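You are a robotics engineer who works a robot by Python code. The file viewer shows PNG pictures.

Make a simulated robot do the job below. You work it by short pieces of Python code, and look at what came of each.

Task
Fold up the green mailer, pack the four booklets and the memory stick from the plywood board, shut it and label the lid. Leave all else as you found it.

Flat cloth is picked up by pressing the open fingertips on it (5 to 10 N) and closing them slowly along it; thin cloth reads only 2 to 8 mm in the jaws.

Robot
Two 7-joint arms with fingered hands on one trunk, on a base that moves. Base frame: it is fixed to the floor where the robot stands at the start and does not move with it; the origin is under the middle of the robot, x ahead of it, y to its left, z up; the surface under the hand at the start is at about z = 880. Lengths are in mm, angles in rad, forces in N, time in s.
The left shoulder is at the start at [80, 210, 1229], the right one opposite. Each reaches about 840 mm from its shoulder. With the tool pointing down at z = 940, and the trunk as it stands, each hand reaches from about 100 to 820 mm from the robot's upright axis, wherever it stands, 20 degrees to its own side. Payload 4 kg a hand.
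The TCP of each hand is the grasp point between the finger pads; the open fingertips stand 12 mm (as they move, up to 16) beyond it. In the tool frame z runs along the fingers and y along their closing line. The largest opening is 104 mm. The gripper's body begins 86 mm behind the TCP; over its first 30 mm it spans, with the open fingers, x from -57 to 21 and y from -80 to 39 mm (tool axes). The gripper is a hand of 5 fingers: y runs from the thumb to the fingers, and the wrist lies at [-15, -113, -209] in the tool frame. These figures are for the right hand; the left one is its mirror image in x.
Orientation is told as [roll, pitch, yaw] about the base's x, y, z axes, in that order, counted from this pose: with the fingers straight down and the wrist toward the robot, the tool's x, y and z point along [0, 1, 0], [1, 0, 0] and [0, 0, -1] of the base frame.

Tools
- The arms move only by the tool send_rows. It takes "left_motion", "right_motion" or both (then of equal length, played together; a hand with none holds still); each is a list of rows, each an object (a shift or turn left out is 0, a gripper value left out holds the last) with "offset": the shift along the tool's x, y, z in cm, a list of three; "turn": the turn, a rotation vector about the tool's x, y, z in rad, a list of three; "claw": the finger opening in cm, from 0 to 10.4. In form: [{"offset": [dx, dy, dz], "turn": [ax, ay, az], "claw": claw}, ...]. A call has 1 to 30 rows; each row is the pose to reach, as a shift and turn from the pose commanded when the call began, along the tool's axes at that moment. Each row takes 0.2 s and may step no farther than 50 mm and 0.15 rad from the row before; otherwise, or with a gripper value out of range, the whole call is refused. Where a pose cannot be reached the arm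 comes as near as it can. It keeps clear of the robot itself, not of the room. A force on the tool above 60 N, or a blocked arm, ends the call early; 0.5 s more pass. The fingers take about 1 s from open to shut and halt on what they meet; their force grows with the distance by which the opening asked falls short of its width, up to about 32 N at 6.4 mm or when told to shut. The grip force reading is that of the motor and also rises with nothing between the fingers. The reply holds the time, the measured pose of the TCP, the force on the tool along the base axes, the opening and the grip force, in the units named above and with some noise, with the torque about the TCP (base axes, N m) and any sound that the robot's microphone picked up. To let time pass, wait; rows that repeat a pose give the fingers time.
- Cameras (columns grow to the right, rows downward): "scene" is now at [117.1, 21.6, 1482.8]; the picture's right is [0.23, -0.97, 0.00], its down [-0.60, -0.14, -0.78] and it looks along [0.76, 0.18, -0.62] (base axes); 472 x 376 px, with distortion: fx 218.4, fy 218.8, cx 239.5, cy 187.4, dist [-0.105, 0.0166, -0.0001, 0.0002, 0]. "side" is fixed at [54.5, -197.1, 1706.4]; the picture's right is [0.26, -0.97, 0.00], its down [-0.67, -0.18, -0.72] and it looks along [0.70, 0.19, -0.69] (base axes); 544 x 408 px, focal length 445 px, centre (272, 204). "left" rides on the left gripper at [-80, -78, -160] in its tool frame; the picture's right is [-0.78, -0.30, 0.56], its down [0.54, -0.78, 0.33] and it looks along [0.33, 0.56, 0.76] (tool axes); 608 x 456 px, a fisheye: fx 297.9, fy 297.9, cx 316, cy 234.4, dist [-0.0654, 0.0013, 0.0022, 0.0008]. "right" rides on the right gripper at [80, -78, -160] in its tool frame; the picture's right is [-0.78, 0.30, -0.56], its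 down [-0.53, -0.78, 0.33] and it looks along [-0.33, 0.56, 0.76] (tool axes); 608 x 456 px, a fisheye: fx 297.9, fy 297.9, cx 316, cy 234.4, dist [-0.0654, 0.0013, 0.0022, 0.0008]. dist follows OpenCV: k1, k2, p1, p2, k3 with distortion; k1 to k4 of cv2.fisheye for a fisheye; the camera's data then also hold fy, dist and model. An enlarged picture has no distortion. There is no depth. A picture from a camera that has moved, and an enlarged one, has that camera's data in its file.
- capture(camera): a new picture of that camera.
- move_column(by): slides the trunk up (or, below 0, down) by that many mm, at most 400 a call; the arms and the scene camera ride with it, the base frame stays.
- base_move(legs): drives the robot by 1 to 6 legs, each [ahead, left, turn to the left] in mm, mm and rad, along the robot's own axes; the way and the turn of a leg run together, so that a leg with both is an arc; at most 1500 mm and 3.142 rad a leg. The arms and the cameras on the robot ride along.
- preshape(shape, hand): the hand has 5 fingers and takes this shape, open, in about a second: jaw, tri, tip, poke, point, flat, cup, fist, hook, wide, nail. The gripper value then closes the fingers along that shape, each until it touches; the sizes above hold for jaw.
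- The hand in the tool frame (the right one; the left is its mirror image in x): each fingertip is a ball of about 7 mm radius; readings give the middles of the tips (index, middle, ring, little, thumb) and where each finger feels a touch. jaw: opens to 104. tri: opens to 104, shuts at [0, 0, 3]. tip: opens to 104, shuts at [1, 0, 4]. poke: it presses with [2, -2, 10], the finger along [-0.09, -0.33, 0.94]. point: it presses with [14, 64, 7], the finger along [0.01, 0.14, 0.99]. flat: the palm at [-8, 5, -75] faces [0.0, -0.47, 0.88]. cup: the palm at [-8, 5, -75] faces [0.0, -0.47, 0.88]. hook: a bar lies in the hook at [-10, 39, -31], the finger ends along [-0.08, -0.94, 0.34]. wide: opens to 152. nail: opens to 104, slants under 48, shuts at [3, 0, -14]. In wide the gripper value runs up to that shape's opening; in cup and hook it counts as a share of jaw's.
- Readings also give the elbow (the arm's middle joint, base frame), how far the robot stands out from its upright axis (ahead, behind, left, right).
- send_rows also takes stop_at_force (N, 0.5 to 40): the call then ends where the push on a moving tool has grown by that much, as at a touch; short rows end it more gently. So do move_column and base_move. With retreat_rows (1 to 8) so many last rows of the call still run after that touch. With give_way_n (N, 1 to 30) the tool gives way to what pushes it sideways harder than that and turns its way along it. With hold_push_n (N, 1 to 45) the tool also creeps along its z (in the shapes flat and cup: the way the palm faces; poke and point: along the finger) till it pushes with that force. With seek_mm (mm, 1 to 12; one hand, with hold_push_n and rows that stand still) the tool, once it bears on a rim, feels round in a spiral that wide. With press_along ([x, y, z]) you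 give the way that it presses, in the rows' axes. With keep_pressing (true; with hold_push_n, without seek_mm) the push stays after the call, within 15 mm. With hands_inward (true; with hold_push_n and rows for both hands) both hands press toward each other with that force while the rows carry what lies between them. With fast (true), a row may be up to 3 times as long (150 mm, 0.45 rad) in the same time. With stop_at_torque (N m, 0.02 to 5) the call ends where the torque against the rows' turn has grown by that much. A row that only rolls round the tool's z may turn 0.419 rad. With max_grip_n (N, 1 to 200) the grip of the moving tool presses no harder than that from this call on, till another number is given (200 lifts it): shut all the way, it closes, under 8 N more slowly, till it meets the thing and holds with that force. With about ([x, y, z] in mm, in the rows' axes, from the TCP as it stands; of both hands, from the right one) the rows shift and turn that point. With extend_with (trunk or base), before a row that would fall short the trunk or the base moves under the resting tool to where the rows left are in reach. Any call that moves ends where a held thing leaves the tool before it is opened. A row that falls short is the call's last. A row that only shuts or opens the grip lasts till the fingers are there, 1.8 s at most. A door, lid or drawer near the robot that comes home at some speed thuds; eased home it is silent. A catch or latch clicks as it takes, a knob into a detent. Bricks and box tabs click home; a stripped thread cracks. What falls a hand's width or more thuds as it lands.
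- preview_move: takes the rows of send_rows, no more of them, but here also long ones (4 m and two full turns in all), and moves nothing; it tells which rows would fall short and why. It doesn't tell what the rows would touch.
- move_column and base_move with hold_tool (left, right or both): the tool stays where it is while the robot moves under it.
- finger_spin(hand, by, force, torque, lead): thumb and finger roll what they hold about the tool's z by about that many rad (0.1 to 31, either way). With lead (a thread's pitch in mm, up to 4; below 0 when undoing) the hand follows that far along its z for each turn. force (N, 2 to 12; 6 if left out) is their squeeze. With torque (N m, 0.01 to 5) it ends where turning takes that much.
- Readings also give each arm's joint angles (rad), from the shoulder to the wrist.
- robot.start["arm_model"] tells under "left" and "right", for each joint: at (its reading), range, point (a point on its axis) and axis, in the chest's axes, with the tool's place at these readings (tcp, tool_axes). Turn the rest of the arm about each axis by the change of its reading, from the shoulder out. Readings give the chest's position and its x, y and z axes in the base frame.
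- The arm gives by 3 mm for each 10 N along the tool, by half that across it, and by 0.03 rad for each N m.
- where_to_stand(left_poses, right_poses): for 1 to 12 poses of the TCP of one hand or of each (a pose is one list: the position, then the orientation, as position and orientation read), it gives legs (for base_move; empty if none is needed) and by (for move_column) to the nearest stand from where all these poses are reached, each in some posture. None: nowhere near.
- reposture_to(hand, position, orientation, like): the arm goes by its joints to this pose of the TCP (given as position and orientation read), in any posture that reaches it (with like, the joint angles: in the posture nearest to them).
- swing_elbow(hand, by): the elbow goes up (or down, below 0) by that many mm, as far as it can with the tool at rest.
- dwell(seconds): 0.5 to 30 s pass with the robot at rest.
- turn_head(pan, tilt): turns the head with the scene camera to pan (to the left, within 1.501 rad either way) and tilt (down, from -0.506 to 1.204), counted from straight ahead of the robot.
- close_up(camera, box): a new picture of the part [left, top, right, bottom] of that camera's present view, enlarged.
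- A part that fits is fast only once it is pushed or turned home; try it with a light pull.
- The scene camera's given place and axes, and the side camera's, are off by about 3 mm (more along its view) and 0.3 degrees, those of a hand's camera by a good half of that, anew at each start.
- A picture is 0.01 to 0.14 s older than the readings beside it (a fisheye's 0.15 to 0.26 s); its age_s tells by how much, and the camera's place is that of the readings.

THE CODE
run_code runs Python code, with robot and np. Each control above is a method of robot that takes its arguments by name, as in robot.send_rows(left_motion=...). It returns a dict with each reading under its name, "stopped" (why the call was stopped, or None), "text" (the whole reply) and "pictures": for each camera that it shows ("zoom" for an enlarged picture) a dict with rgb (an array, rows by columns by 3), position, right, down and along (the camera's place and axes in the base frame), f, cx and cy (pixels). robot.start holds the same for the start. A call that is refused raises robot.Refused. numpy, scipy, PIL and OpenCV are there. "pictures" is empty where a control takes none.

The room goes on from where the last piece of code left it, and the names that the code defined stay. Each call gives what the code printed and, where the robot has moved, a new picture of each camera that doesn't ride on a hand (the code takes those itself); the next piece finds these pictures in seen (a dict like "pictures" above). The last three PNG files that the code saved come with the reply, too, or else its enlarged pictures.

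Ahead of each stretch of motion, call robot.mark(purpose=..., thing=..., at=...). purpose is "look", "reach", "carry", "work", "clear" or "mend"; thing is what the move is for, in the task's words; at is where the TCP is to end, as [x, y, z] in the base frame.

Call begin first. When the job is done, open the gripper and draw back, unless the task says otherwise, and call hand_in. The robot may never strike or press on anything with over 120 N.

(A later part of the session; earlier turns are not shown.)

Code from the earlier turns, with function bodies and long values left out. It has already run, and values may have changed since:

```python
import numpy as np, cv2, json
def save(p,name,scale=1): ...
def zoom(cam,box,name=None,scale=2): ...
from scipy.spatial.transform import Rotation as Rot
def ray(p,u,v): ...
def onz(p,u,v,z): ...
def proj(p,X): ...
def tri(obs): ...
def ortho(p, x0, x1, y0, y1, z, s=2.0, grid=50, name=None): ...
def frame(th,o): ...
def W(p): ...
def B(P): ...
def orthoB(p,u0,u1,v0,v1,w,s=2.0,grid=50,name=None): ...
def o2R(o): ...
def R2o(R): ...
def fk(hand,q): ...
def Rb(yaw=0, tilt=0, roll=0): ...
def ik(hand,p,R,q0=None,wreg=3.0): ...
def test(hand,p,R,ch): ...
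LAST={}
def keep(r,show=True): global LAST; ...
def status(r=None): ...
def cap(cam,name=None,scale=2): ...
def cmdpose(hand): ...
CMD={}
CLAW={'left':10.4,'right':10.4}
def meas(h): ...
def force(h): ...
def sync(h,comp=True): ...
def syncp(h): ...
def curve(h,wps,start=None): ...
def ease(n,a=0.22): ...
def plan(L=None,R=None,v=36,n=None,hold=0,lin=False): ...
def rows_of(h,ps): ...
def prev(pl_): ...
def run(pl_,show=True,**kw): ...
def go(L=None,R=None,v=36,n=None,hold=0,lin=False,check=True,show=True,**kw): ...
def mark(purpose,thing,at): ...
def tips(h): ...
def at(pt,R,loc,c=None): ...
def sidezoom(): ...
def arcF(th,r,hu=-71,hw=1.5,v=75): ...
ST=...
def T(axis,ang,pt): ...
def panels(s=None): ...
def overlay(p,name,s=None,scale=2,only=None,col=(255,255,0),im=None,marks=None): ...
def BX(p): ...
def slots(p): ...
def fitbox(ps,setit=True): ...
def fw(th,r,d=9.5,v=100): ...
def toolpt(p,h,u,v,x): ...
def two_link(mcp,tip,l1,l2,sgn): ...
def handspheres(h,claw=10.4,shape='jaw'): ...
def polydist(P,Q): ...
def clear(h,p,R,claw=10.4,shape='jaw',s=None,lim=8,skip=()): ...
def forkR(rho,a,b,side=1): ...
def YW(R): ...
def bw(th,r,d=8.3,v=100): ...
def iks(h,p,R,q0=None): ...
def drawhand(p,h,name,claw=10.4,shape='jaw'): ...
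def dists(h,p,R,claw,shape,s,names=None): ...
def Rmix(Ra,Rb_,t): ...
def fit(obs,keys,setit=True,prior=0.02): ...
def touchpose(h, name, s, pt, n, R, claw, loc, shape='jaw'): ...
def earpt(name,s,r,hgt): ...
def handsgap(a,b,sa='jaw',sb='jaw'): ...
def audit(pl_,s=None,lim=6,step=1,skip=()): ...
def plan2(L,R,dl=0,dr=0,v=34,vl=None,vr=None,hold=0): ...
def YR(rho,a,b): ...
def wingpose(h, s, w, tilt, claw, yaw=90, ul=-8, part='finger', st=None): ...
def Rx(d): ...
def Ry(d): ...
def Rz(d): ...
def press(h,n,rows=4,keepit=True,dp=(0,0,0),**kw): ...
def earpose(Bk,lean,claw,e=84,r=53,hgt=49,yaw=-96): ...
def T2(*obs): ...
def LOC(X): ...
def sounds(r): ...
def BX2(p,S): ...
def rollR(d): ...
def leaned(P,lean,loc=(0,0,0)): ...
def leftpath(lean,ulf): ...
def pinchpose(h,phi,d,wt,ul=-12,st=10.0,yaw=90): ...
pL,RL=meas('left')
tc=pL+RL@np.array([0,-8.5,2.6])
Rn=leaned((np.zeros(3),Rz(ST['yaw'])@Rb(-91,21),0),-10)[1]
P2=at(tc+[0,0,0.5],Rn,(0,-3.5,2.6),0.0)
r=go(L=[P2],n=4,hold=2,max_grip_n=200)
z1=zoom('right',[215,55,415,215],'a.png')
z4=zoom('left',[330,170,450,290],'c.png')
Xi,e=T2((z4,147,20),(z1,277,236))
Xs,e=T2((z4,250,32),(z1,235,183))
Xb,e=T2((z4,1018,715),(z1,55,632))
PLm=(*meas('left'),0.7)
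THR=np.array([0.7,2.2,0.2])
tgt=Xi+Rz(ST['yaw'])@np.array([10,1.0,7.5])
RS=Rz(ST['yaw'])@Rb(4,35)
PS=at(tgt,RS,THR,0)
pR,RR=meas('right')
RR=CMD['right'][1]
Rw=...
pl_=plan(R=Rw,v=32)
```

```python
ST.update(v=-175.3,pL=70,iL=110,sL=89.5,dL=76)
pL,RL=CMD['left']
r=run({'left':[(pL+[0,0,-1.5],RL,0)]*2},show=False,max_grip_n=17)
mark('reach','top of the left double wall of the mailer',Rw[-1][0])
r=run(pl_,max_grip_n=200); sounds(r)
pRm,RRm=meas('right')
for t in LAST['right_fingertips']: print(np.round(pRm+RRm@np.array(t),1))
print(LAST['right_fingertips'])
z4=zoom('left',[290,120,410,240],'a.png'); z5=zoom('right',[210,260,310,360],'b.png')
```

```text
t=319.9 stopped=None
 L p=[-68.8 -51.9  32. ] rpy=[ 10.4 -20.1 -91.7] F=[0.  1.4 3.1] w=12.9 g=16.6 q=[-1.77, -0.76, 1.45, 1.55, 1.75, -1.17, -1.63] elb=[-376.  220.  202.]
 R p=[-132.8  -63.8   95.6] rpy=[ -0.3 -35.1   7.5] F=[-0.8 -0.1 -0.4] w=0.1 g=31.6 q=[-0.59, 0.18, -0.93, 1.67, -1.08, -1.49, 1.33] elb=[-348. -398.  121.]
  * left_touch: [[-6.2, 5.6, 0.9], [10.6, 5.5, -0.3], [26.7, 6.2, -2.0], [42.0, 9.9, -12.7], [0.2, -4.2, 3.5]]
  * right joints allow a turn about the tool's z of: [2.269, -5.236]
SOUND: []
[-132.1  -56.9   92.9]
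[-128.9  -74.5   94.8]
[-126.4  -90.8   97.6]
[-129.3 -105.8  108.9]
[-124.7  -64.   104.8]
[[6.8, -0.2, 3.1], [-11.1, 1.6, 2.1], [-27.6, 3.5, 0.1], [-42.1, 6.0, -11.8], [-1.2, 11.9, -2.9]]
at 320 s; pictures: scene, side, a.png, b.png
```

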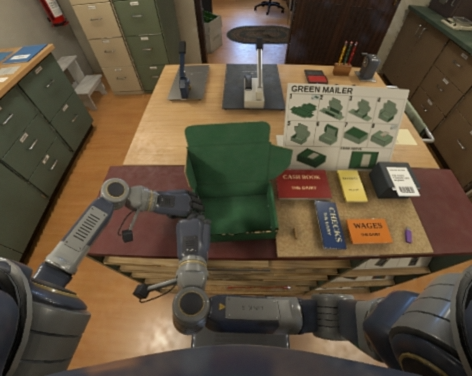

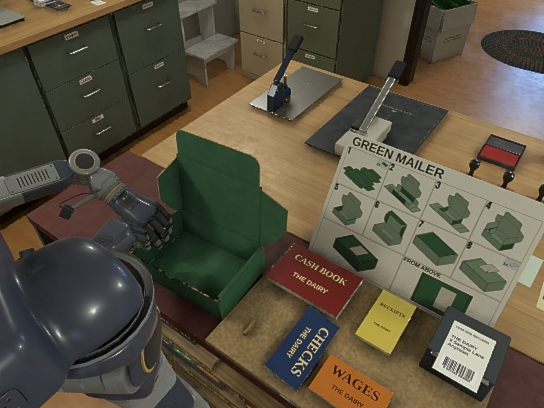

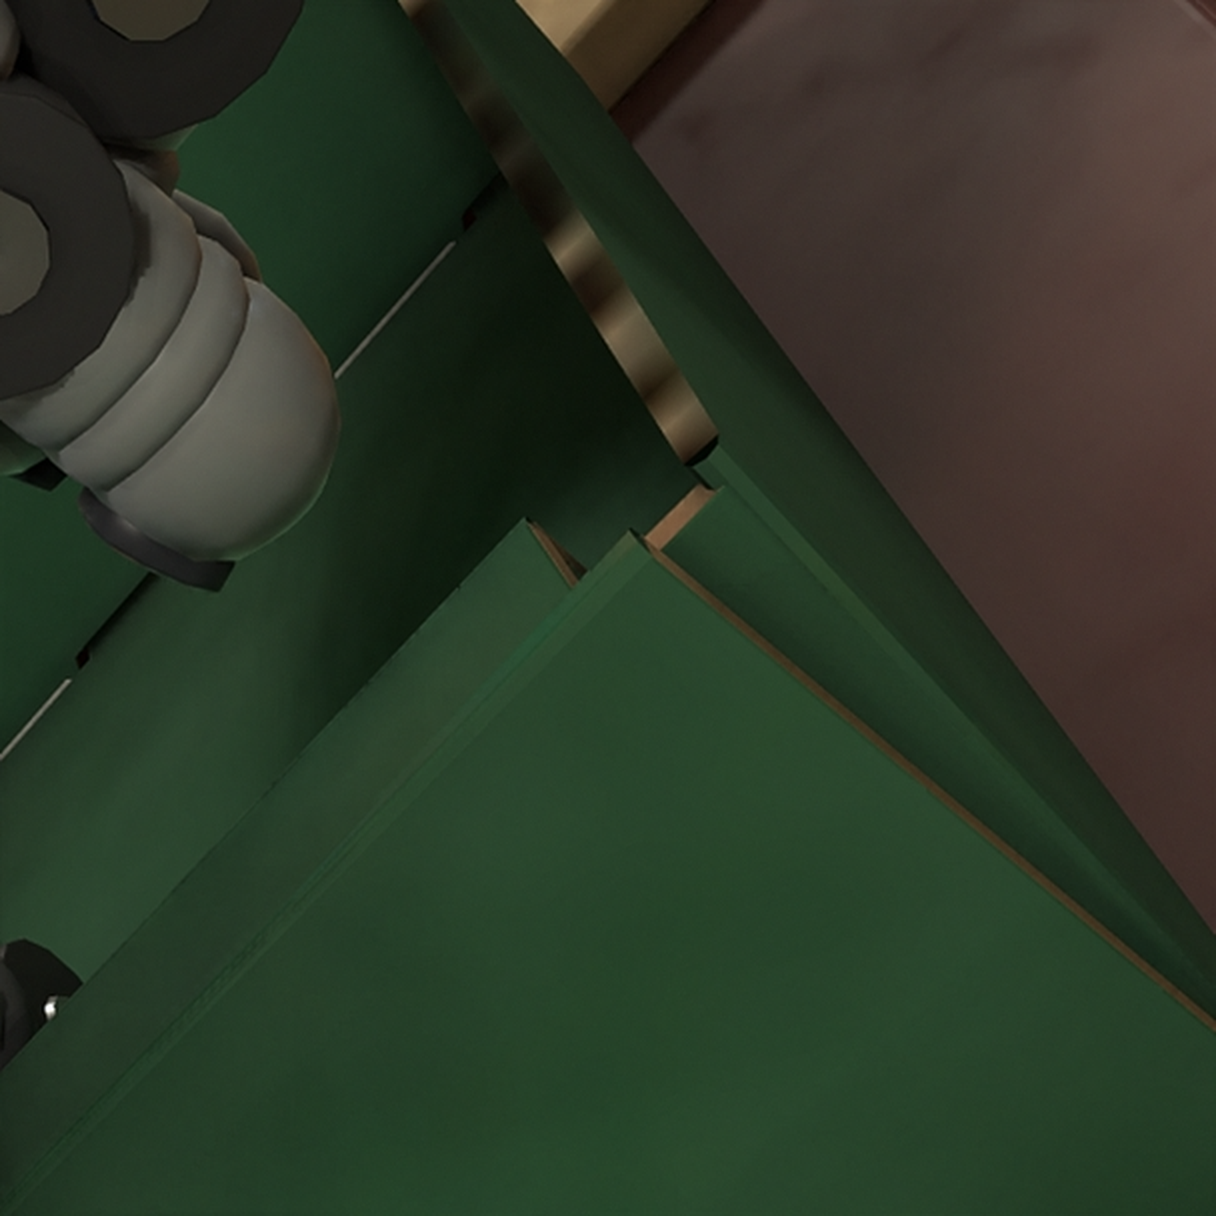

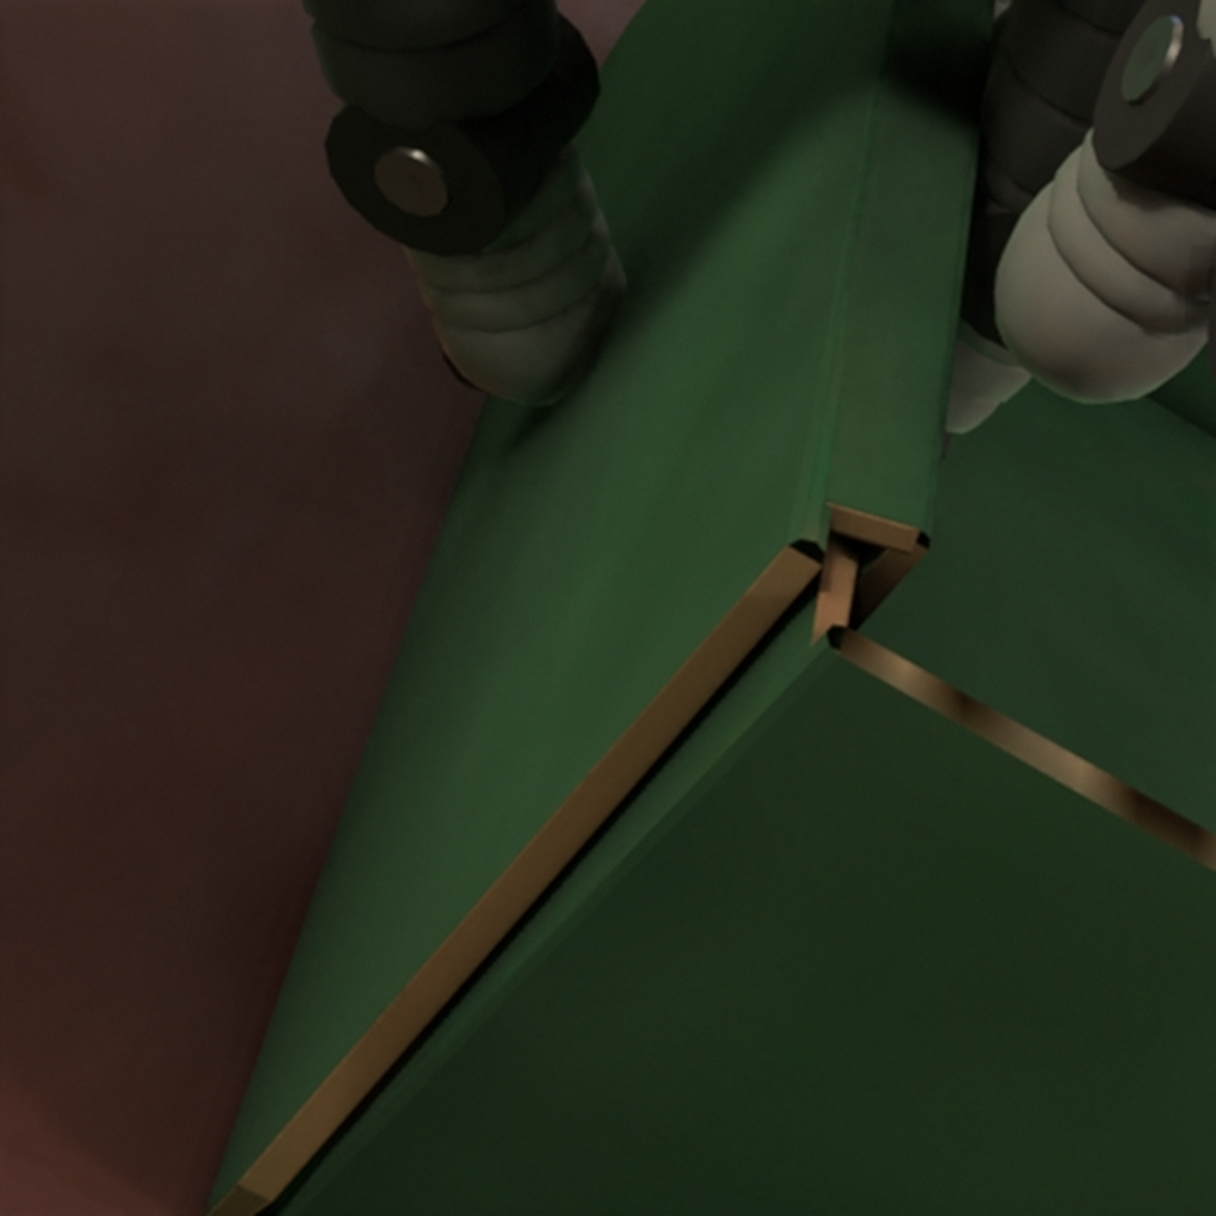

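```python
Xi,e=T2((z4,527,519),(z5,922,532)); Xo,e2=T2((z4,585,583),(z5,831,505)); print(np.round(Xi,1),e,np.round(Xo,1),e2)
pR,RR=CMD['right']; pRm,RRm=meas('right')
T=np.array(LAST['right_fingertips']); mid=pRm+RRm@((T[0]+T[1])/2); th=pRm+RRm@np.array([T[4][0],0,-5])
want=Xi+Rz(ST['yaw'])@np.array([9,1.5,0]); cur=(mid+th)/2
d=want-cur; d[2]=-8; print(np.round(cur,1),np.round(d,1))
pl_=plan(R=[(pR+d,RR,0)],n=3,hold=9)
mark('work','top of the left double wall of the mailer',pR+d+[0,0,-12])
r=run(pl_,hold_push_n=26,press_along=(RR.T@np.array([0,0,-1.])).tolist()); sounds(r)
z4=zoom('left',[290,120,410,240],'a.png'); z5=zoom('right',[210,260,310,360],'b.png')
```

```text
[-140.2  -58.4   77.5] [0.9, 0.9] [-140.9  -52.6   75.5] [0.5, 0.5]
[-133.   -65.6   96.8] [ 1.7  9.2 -8. ]
t=322.8 stopped=None
 L p=[-69.2 -51.6  31.7] rpy=[ 10.7 -20.2 -91.4] F=[0.9 1.5 1.6] w=12.1 g=16.8 q=[-1.77, -0.75, 1.45, 1.55, 1.75, -1.17, -1.63] elb=[-376.  220.  202.]
 R p=[-132.9  -54.1   64.7] rpy=[ -0.1 -36.    7.7] F=[-5.4 -2.6 20.2] w=0.1 g=26.3 q=[-0.6, 0.19, -0.94, 1.54, -1.11, -1.45, 1.45] elb=[-348. -399.  122.]
  * left_mean force: [2.1, 2.9, 1.36]
  * left_touch: [[-5.7, 7.6, 1.9], [10.3, 6.4, 0.4], [27.0, 6.2, -2.9], [42.3, 7.9, -14.0], [-0.4, -3.8, 3.0]]
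  * right_mean force: [-5.0, -0.09, 17.66]
  * right_touch: [[1.2, 4.5, -1.9], [-8.0, 2.8, 4.2], None, None, None]
  * right joints allow a turn about the tool's z of: [2.094, -5.236]
  * heard: click, click
SOUND: ['heard: click, click']
at 323 s; pictures: scene, side, a.png, b.png
```

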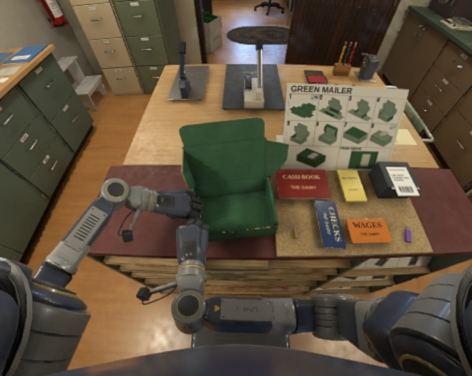

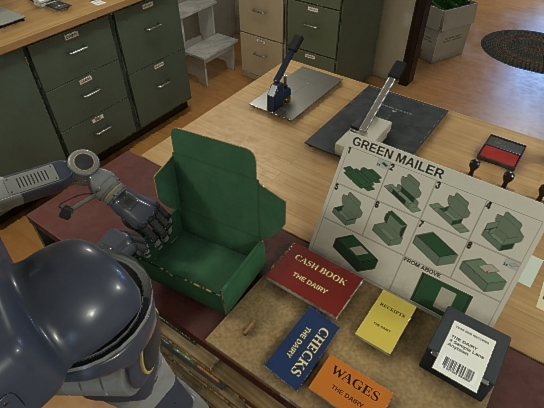

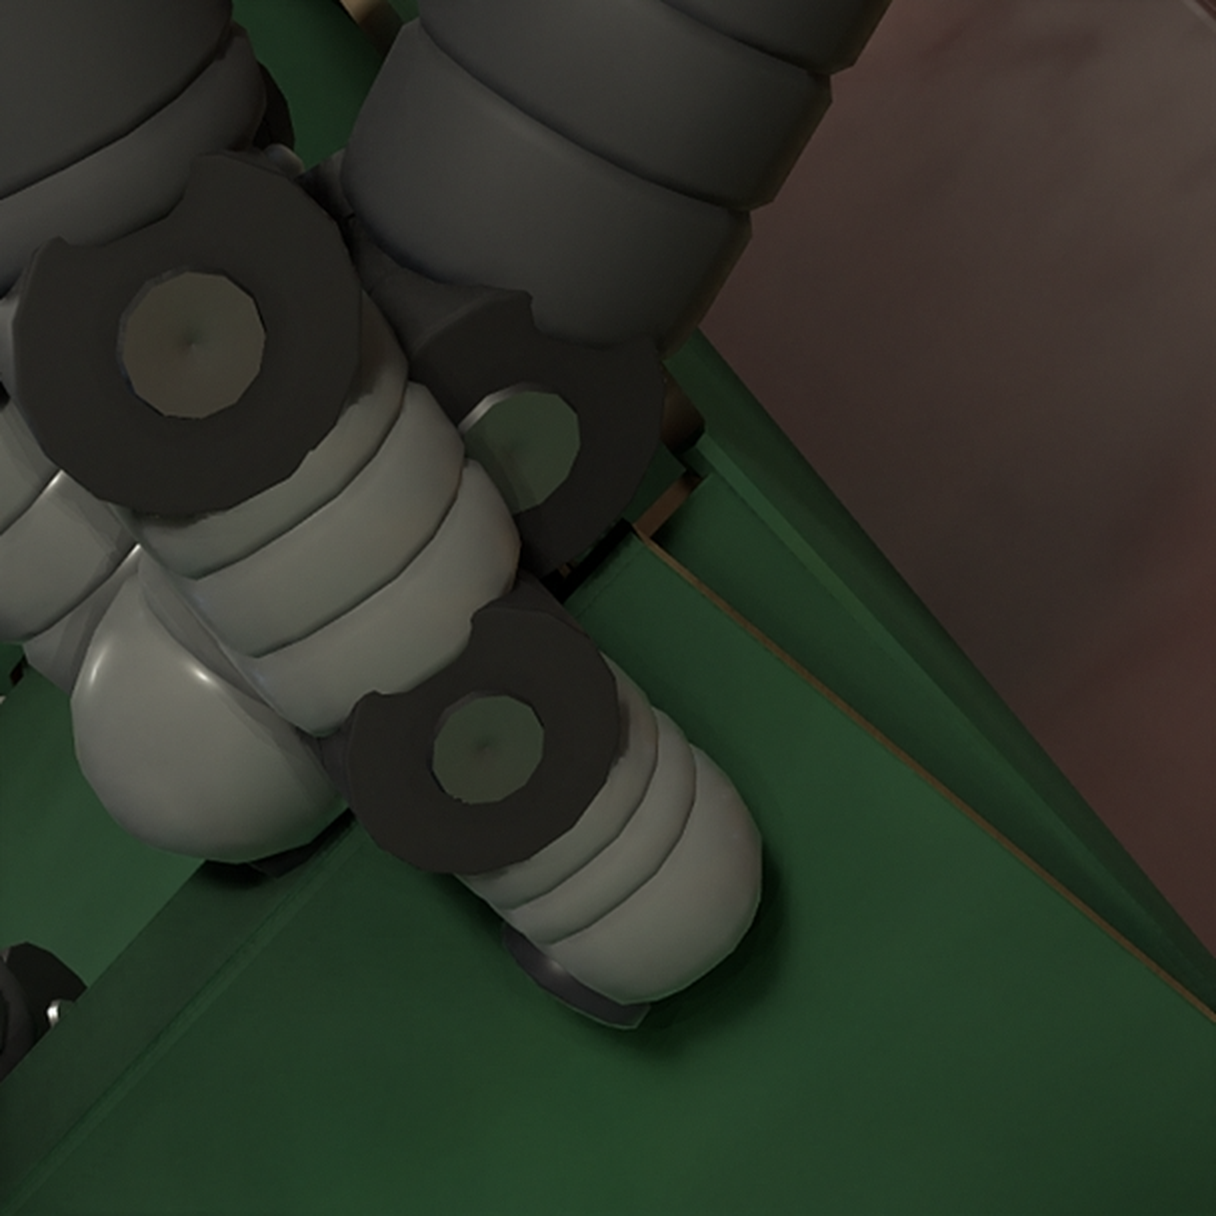

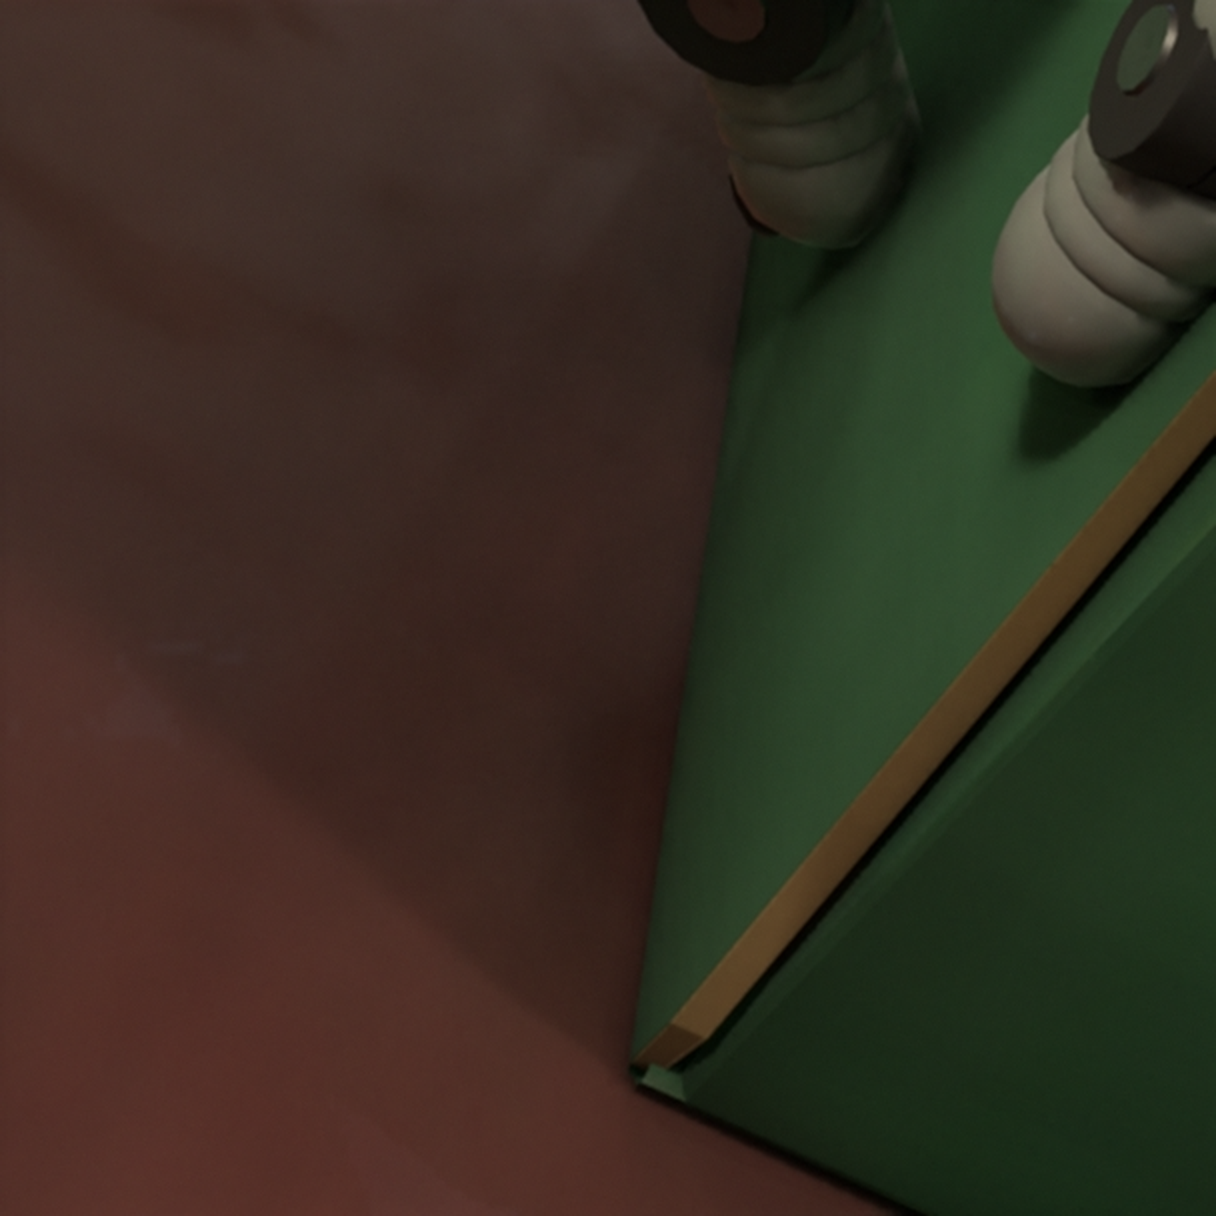

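```python
zA=zoom('scene',[268,155,448,262],'a.png'); zB=zoom('side',[240,230,480,408],'b.png'); zC=zoom('scene',[160,110,300,250],'c.png')
print(zA['position'],B(zA['position']),B(zB['position']))
```

```text
[ 327.5  218.1 1529.4] [-373.8 -196.9  649.4] [-479.8 -682.4  826.4]
at 323 s; pictures: a.png, b.png, c.png
```

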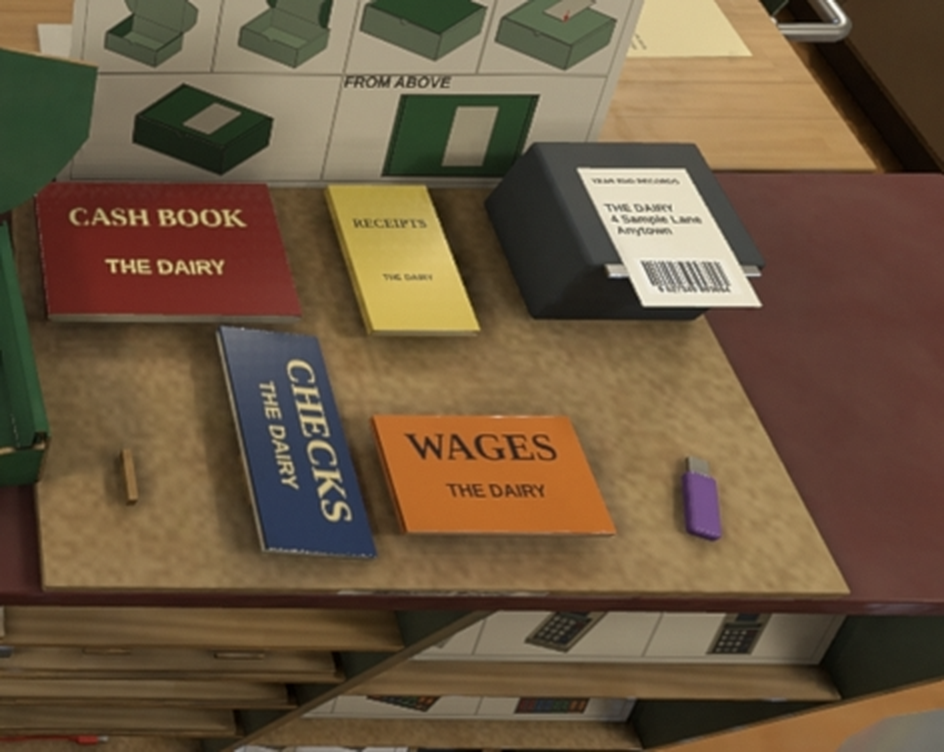

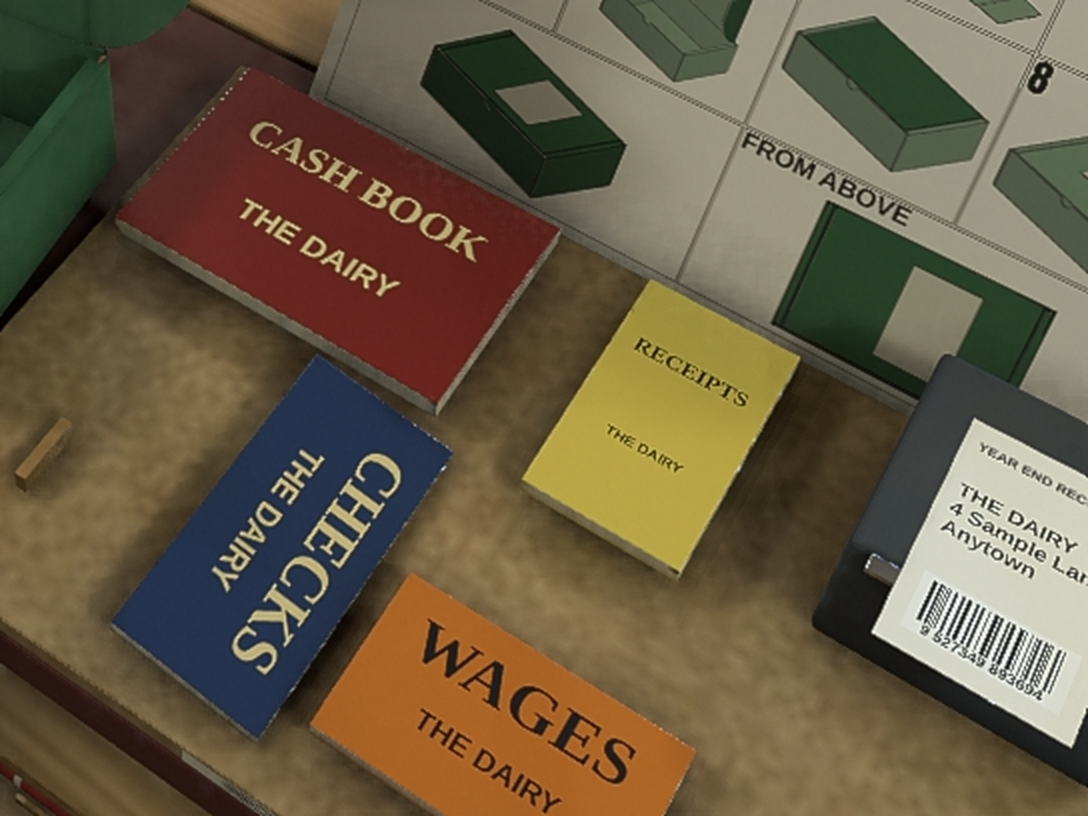

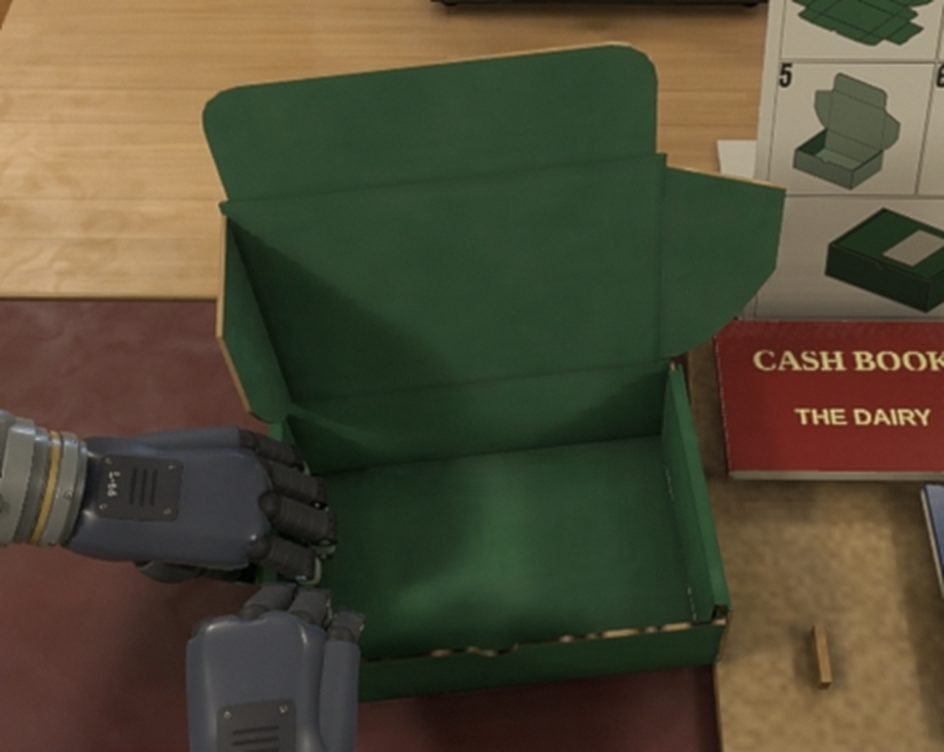

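```python
IT={}
C={'cash':[((40,183),(243,68)),((266,184),(560,230)),((302,316),(437,403)),((48,313),(117,216))],
'checks':[((221,326),(316,355)),((317,337),(452,453)),((376,553),(259,736)),((268,549),(113,627))],
'receipts':[((327,185),(650,282)),((426,185),(800,357)),((480,329),(681,568)),((372,330),(523,481))],
'wages':[((373,416),(411,573)),((566,415),(695,749)),((614,533),None),((408,533),(311,722))],
'label':[((577,168),(973,419)),((684,169),None),((762,307),(1075,745)),((641,305),(872,633))]}
for n,cs in C.items():
    P=[None]*4; es=[]
    for i,(a,b) in enumerate(cs):
        if b: P[i],e=T2((zA,*a),(zB,*b)); es.append(e[0])
    for i in range(4):
        if P[i] is None: P[i]=P[(i+1)%4]+P[(i-1)%4]-P[(i+2)%4]
    P=np.array(P); IT[n]=P
    print(n,np.round(P,1).tolist(),'centre',np.round(P.mean(0),1),'sizes',round(np.linalg.norm(P[0]-P[1])),round(np.linalg.norm(P[1]-P[2])),round(np.linalg.norm(P[2]-P[3])),round(np.linalg.norm(P[3]-P[0])),es)
for a in [(696,458),(710,538),(42,587),(849,592),(126,450),(131,500)]:
    for w_ in (12,20,32): print(a,w_,np.round(B(onz(zA,a[0]/2-.25,a[1]/2-.25,880+w_))),end='; ')
    print()
```

```text
cash [[101.8, -323.8, 54.8], [111.5, -499.4, 44.6], [-6.1, -499.4, 44.7], [-3.9, -321.8, 41.7]] centre [  50.8 -411.1   46.5] sizes 176 118 178 106 [2.2, 1.1, 0.4, 1.2]
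checks [[-14.1, -441.7, 42.3], [-14.3, -513.7, 28.9], [-168.9, -513.9, 26.7], [-170.3, -442.7, 36.9]] centre [ -91.9 -478.    33.7] sizes 73 155 72 156 [1.3, 0.8, 0.8, 0.9]
receipts [[111.6, -546.9, 42.7], [109.8, -620.4, 46.8], [-15.6, -620.8, 44.9], [-15.0, -547.8, 40.4]] centre [  47.7 -584.    43.7] sizes 74 125 73 127 [1.7, 0.9, 0.1, 0.7]
wages [[-80.8, -530.3, 40.7], [-80.1, -657.6, 42.2], [-158.6, -657.6, 42.3], [-159.3, -530.4, 40.8]] centre [-119.7 -594.    41.5] sizes 127 79 127 79 [0.3, 0.4, 0.6]
label [[82.6, -693.8, 100.5], [81.4, -769.0, 103.5], [-29.0, -770.0, 99.4], [-27.8, -694.7, 96.4]] centre [  26.8 -731.9  100. ] sizes 75 111 75 111 [0.9, 1.0, 0.4]
(696, 458) 12 [ -97. -757.   12.]; (696, 458) 20 [-100. -750.   20.]; (696, 458) 32 [-105. -739.   32.]; 
(710, 538) 12 [-152. -741.   12.]; (710, 538) 20 [-155. -734.   20.]; (710, 538) 32 [-159. -723.   32.]; 
(42, 587) 12 [-186. -305.   12.]; (42, 587) 20 [-189. -304.   20.]; (42, 587) 32 [-192. -302.   32.]; 
(849, 592) 12 [-186. -812.   12.]; (849, 592) 20 [-188. -804.   20.]; (849, 592) 32 [-192. -793.   32.]; 
(126, 450) 12 [ -93. -371.   12.]; (126, 450) 20 [ -97. -369.   20.]; (126, 450) 32 [-102. -365.   32.]; 
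(131, 500) 12 [-129. -369.   12.]; (131, 500) 20 [-132. -367.   20.]; (131, 500) 32 [-136. -364.   32.];
at 323 s; pictures: none, as the robot has not moved
```

```python
for n,a,b in [('board foot left',(68,181),(312,95)),('board cell corner',(345,76),(745,126)),('board low mid',(325,180),(679,280))]:
    X,e=T2((zA,*a),(zB,*b)); print(n,np.round(X),e)
pL,RL=meas('left'); pR,RR=meas('right'); RR=CMD['right'][1]
RL2=leaned((np.zeros(3),Rz(2)@Rb(-93,8),0),-10)[1]
Lw=[(pL+[0,8,1],Rmix(CMD['left'][1],RL2,0.35),0),(pL+[-2,52,1],RL2,0)]
Rw=[(pR+[-5,0,42],RR,0.5),(np.array([-135,-150,128.]),Rb(5,26),3),(np.array([-85,-320,128.]),Rb(2,10),7),(np.array([40,-408,108.]),Rb(0,0),10.4)]
pl_=plan2(Lw,Rw,dl=4,vl=9,vr=36); print(len(pl_['left']))
ST.update(pL=90,iL=90,sL=90)
audit({'right':pl_['right']},lim=12); prev(pl_)
```

```text
board foot left [ 125. -352.   29.] [1.4, 1.4]
board cell corner [ 173. -554.   99.] [0.4, 0.4]
board low mid [ 130. -555.   28.] [0.4, 0.4]
17
Traceback (most recent call last):
  File "code132", line 9, in <module>
    audit({'right':pl_['right']},lim=12); prev(pl_)
    ~~~~~^^^^^^^^^^^^^^^^^^^^^^^^^^^^^^^
  File "code60", line 9, in audit
    g=handsgap(P['left'],P['right']); t=[f"{h[0].upper()}{np.round(P[h][0])}: "+c for h in pl_ if (c:=clear(h,*P[h],s=s,lim=lim,skip=skip))]
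                                                                                                      ~~~~~^^^^^^^^^^^^^^^^^^^^^^^^^^^^^^^
  File "code38", line 13, in clear
    for n,Q in panels(s).items():
               ~~~~~~^^^
  File "code31", line 11, in panels
    MF=G@T('y',s['F'],[-79,0,0]); add('F',MF,[(-79,-121),(-152,-121),(-152,-10),(-142,0),(-152,10),(-152,121),(-79,121)])
         ~^^^^^^^^^^^^^^^^^^^^^^
TypeError: 'numpy.ndarray' object is not callable
at 323 s; pictures: none, as the robot has not moved
```

```python
def T(axis,deg,pt):
    M=np.eye(4); Q=Rot.from_euler(axis,deg,degrees=True).as_matrix(); pt=np.array(pt,float); M[:3,:3]=Q; M[:3,3]=pt-Q@pt; return M
print(np.round(panels()['F'][1]),np.round(panels()['lid'][1]))
audit({'right':pl_['right']},lim=12); prev(pl_)
```

```text
[-135. -301.   74.] [  47. -280.  228.]
0 gap 12 R[-132.  -54.   66.]: mT:iL=-8 m3:iL=-8 t2:sL=-6 tT:sL=-6 t2:F=-6 mT:eFL=-4 t2:eFL=-4 m3:eFL=-4 tT:eFL=-4
1 gap 12 R[-136.  -54.   87.]: t2:sL=-4 tT:sL=-3 t2:eFL=1 t2:F=1 tT:eFL=1 tT:F=2 t2:iL=2 tT:iL=2 mT:iL=5
2 gap 16 
3 gap 19 
preview: every row is in reach
preview: every row is in reach
at 323 s; pictures: scene, side
```

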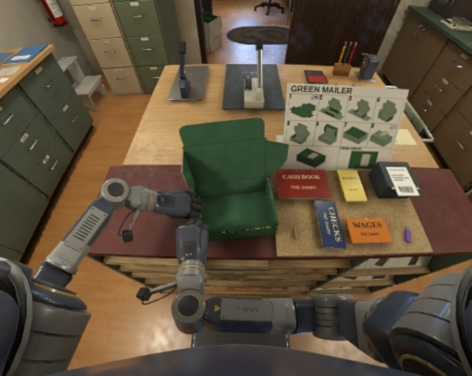

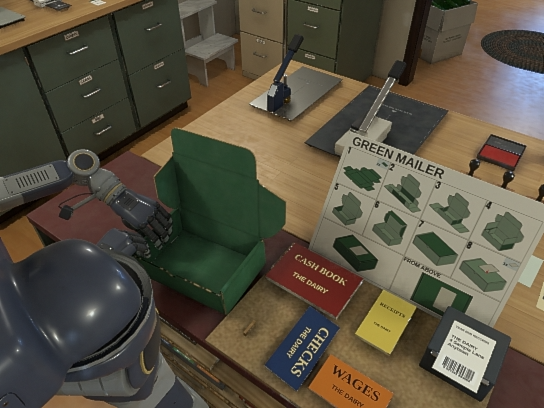

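```python
mark('reach','cash book',Rw[-1][0])
r=run(pl_); sounds(r)
p=cap('right','a.png'); zs=zoom('scene',[140,130,300,260],'b.png'); pl=cap('left','c.png')
```

```text
t=327.3 stopped=None
 L p=[-71.7   0.9  33.3] rpy=[  9.9  -7.  -92.2] F=[ 0.2 -0.3 -0.3] w=9.2 g=17.2 q=[-1.76, -0.88, 1.45, 1.63, 1.62, -1.2, -1.51] elb=[-372.  245.  231.]
 R p=[  38.1 -410.4  109.4] rpy=[ 0.   0.  -0.3] F=[-0.7 -0.5  0.2] w=95.9 g=0.1 q=[0.12, 0.34, -0.07, 1.84, 0.04, -1.53, -0.02] elb=[-310. -418.  134.]
  * left_touch: [[-6.0, 7.0, 2.9], [8.9, 5.0, 0.1], None, None, [-0.4, -3.7, 3.6]]
  * left joints allow a turn about the tool's z of: [0.175, -3.316]
  * right joints allow a turn about the tool's z of: [3.316, -3.491]
SOUND: []
at 330 s; pictures: scene, side, a.png, b.png, c.png
```

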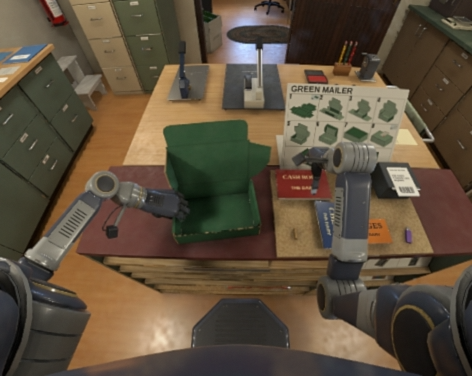

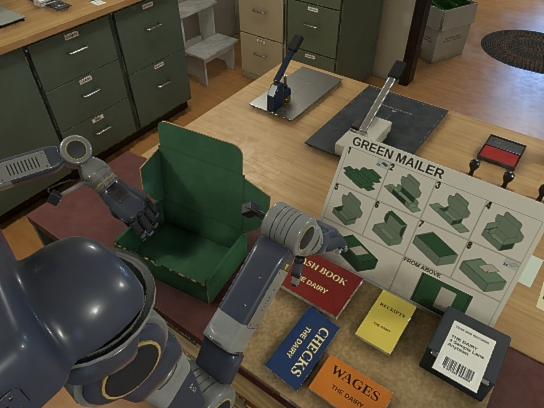

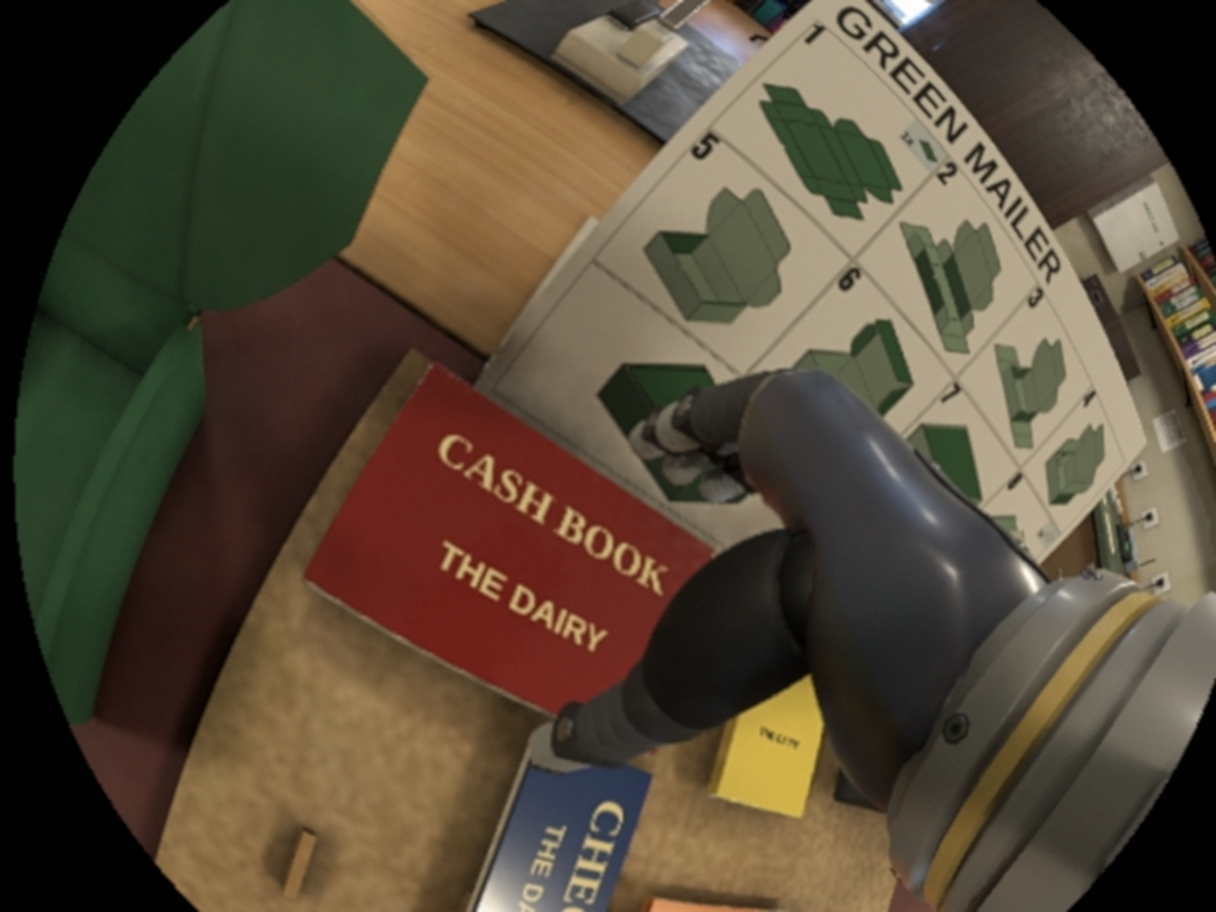

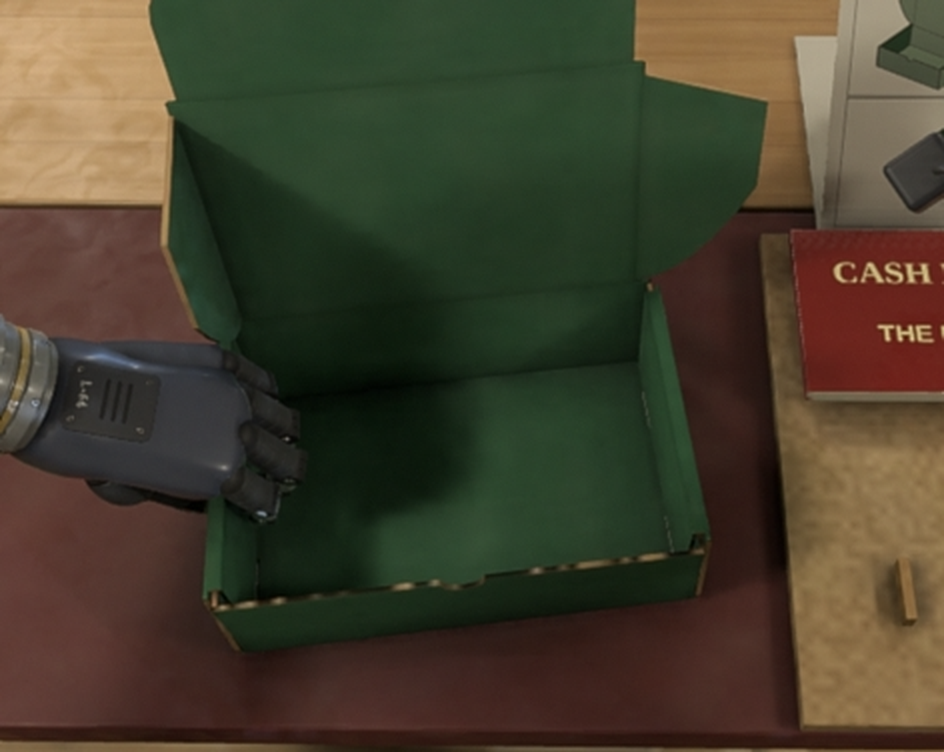

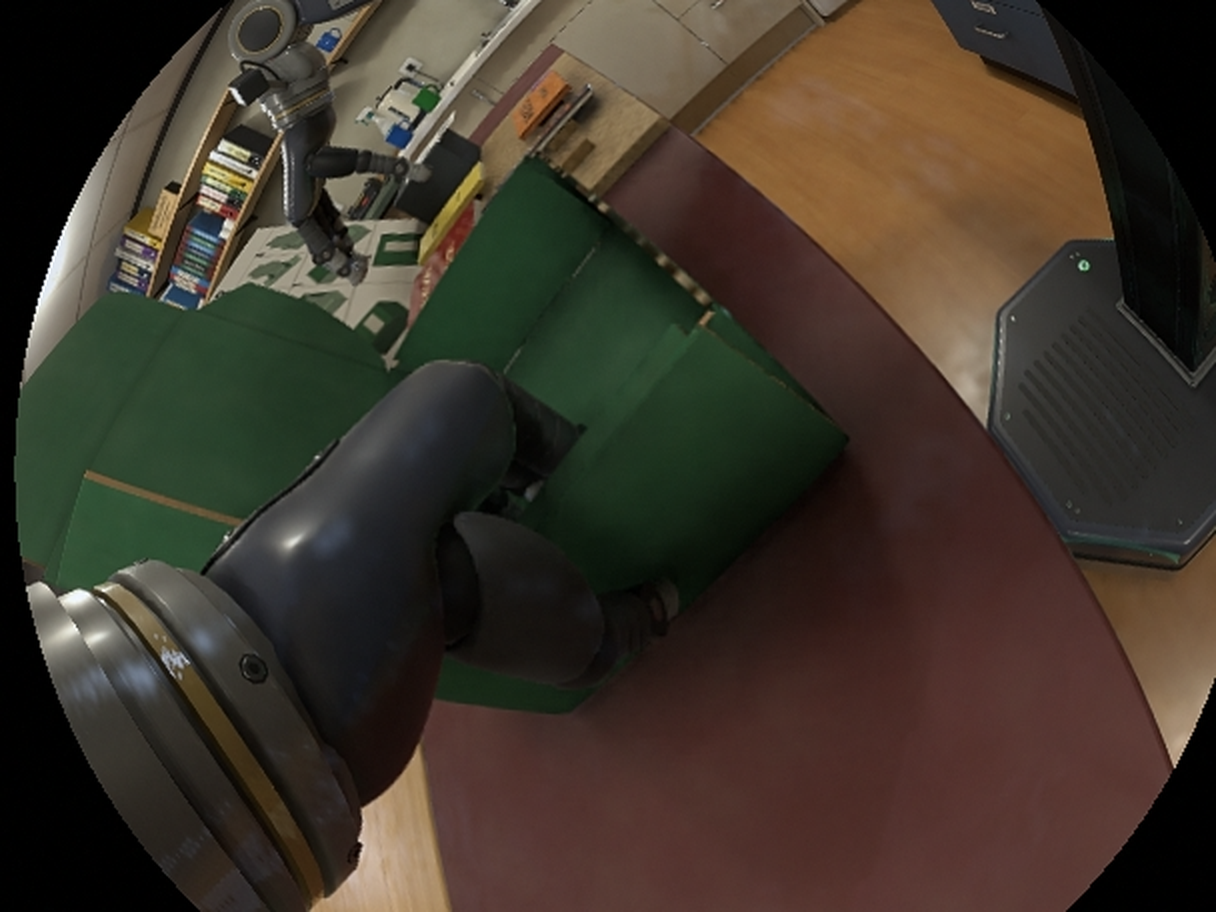

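```python
def ONZ(p,u,v,w): return B(onz(p,u/2-.25,v/2-.25,880+w))
for a,b in [((433,365),(243,68)),((306,577),(117,216)),((711,794),(523,481)),((651,772),(452,453))]:
    X,e=T2((p,*a),(zB,*b)); print(np.round(X,1),e, np.round(ONZ(p,*a,44),1))
print('far edge',np.round(ONZ(p,716,550,44),1),'near edge',np.round(ONZ(p,556,716,44),1))
mark('reach','cash book',[53,-411,38])
r=keep(robot.preshape(shape='wide',hand='right')); print(r['right_fingertips'],r['right_width'])
CLAW['right']=r['right_width']/10; syncp('right'); print(CMD['right'][0])
```

```text
[ 107.7 -320.3   45.9] [1.6, 1.6] [ 110.9 -320.5   44. ]
[   0.4 -319.9   34.5] [1.7, 1.7] [  -0.  -321.5   44. ]
[  -8.4 -545.7   28. ] [0.1, 0.1] [ -10.4 -531.5   44. ]
[  -6.5 -511.4   15.9] [1.1, 1.1] [  -9.2 -492.1   44. ]
far edge [ 113.2 -491.8   44. ] near edge [  -1.2 -437.2   44. ]
t=332.0 stopped=None
 L p=[-71.8   0.8  33.3] rpy=[  9.9  -7.  -92.2] F=[-0.5  0.5  0.2] w=9.2 g=17.3 q=[-1.76, -0.88, 1.45, 1.63, 1.62, -1.2, -1.51] elb=[-372.  245.  231.]
 R p=[  37.9 -410.5  109.4] rpy=[ 0.   0.  -0.3] F=[-0.8 -0.6  0.8] w=151.4 g=0.0 q=[0.12, 0.34, -0.07, 1.84, 0.04, -1.54, -0.02] elb=[-310. -418.  134.]
  * left_touch: [[-5.2, 6.5, 2.6], [8.9, 4.8, -0.3], None, None, [-0.4, -4.0, 2.9]]
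[[5.7, 81.6, -13.1], [-11.5, 80.6, -12.1], [-28.2, 81.0, -14.7], [-44.4, 75.7, -34.0], [0.1, -83.6, -15.2]] 151.4
[  40.  -408.   107.8]
at 332 s; pictures: scene, side
```

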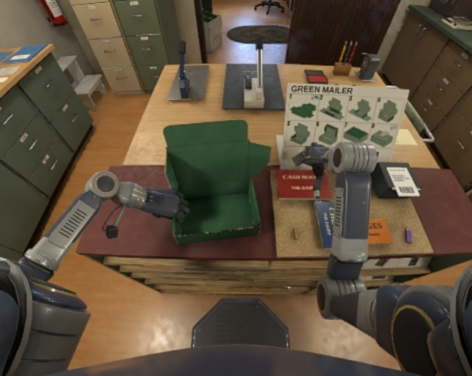

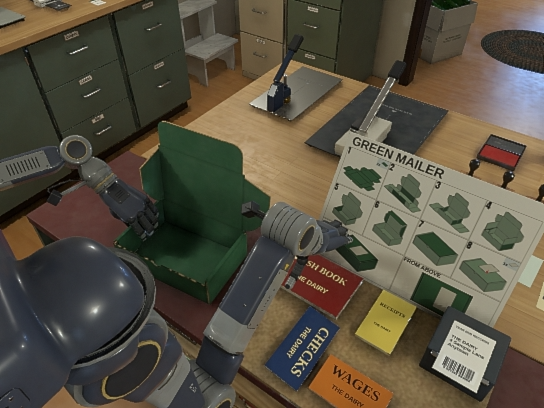

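```python
pL,RL=CMD['left']
Lw=[(pL+[-6,1,28],RL,3.0),(pL+[-30,4,64],RL,3.0),(np.array([-135,85,125.]),Rb(-70,18),2.0)]
a=[(pL,RL,3.0)]*2+plan(L=Lw,v=28)['left']
Rw=[(np.array([54.5,-407,52.]),Rb(0,0),12.8)]
b=plan(R=Rw,n=7)['right']; b+=[b[-1]]*(len(a)-len(b))
pl_={'left':a,'right':b}
if prev(pl_):
    mark('reach','cash book',Rw[0][0])
    r=run(pl_); sounds(r); print(r['right_fingertips'])
    p=cap('right','a.png'); z=zoom('side',[240,220,400,340],'b.png'); pl=cap('left','c.png')
```

```text
preview: every row is in reach
t=334.7 stopped=None
 L p=[-136.5   82.8  124.7] rpy=[ -0.1 -18.1 -70. ] F=[ 0.6  0.2 -0.2] w=20.3 g=0.0 q=[-1.3, -0.9, 1.58, 1.79, 1.84, -1.46, -1.32] elb=[-477.  236.  232.]
 R p=[  53.3 -407.8   51.3] rpy=[ 0.   0.  -0.3] F=[ 0.7 -0.7 -0.5] w=128.3 g=0.0 q=[0.11, 0.28, -0.07, 1.7, 0.04, -1.32, -0.02] elb=[-332. -418.  128.]
  * left joints allow a turn about the tool's z of: [1.396, -2.269]
  * right joints allow a turn about the tool's z of: [3.142, -3.142]
SOUND: []
[[6.3, 70.4, -5.2], [-11.4, 70.6, -2.7], [-26.7, 72.2, -6.9], [-43.0, 67.5, -29.0], [0.6, -71.5, -4.6]]
at 335 s; pictures: scene, side, a.png, b.png, c.png
```

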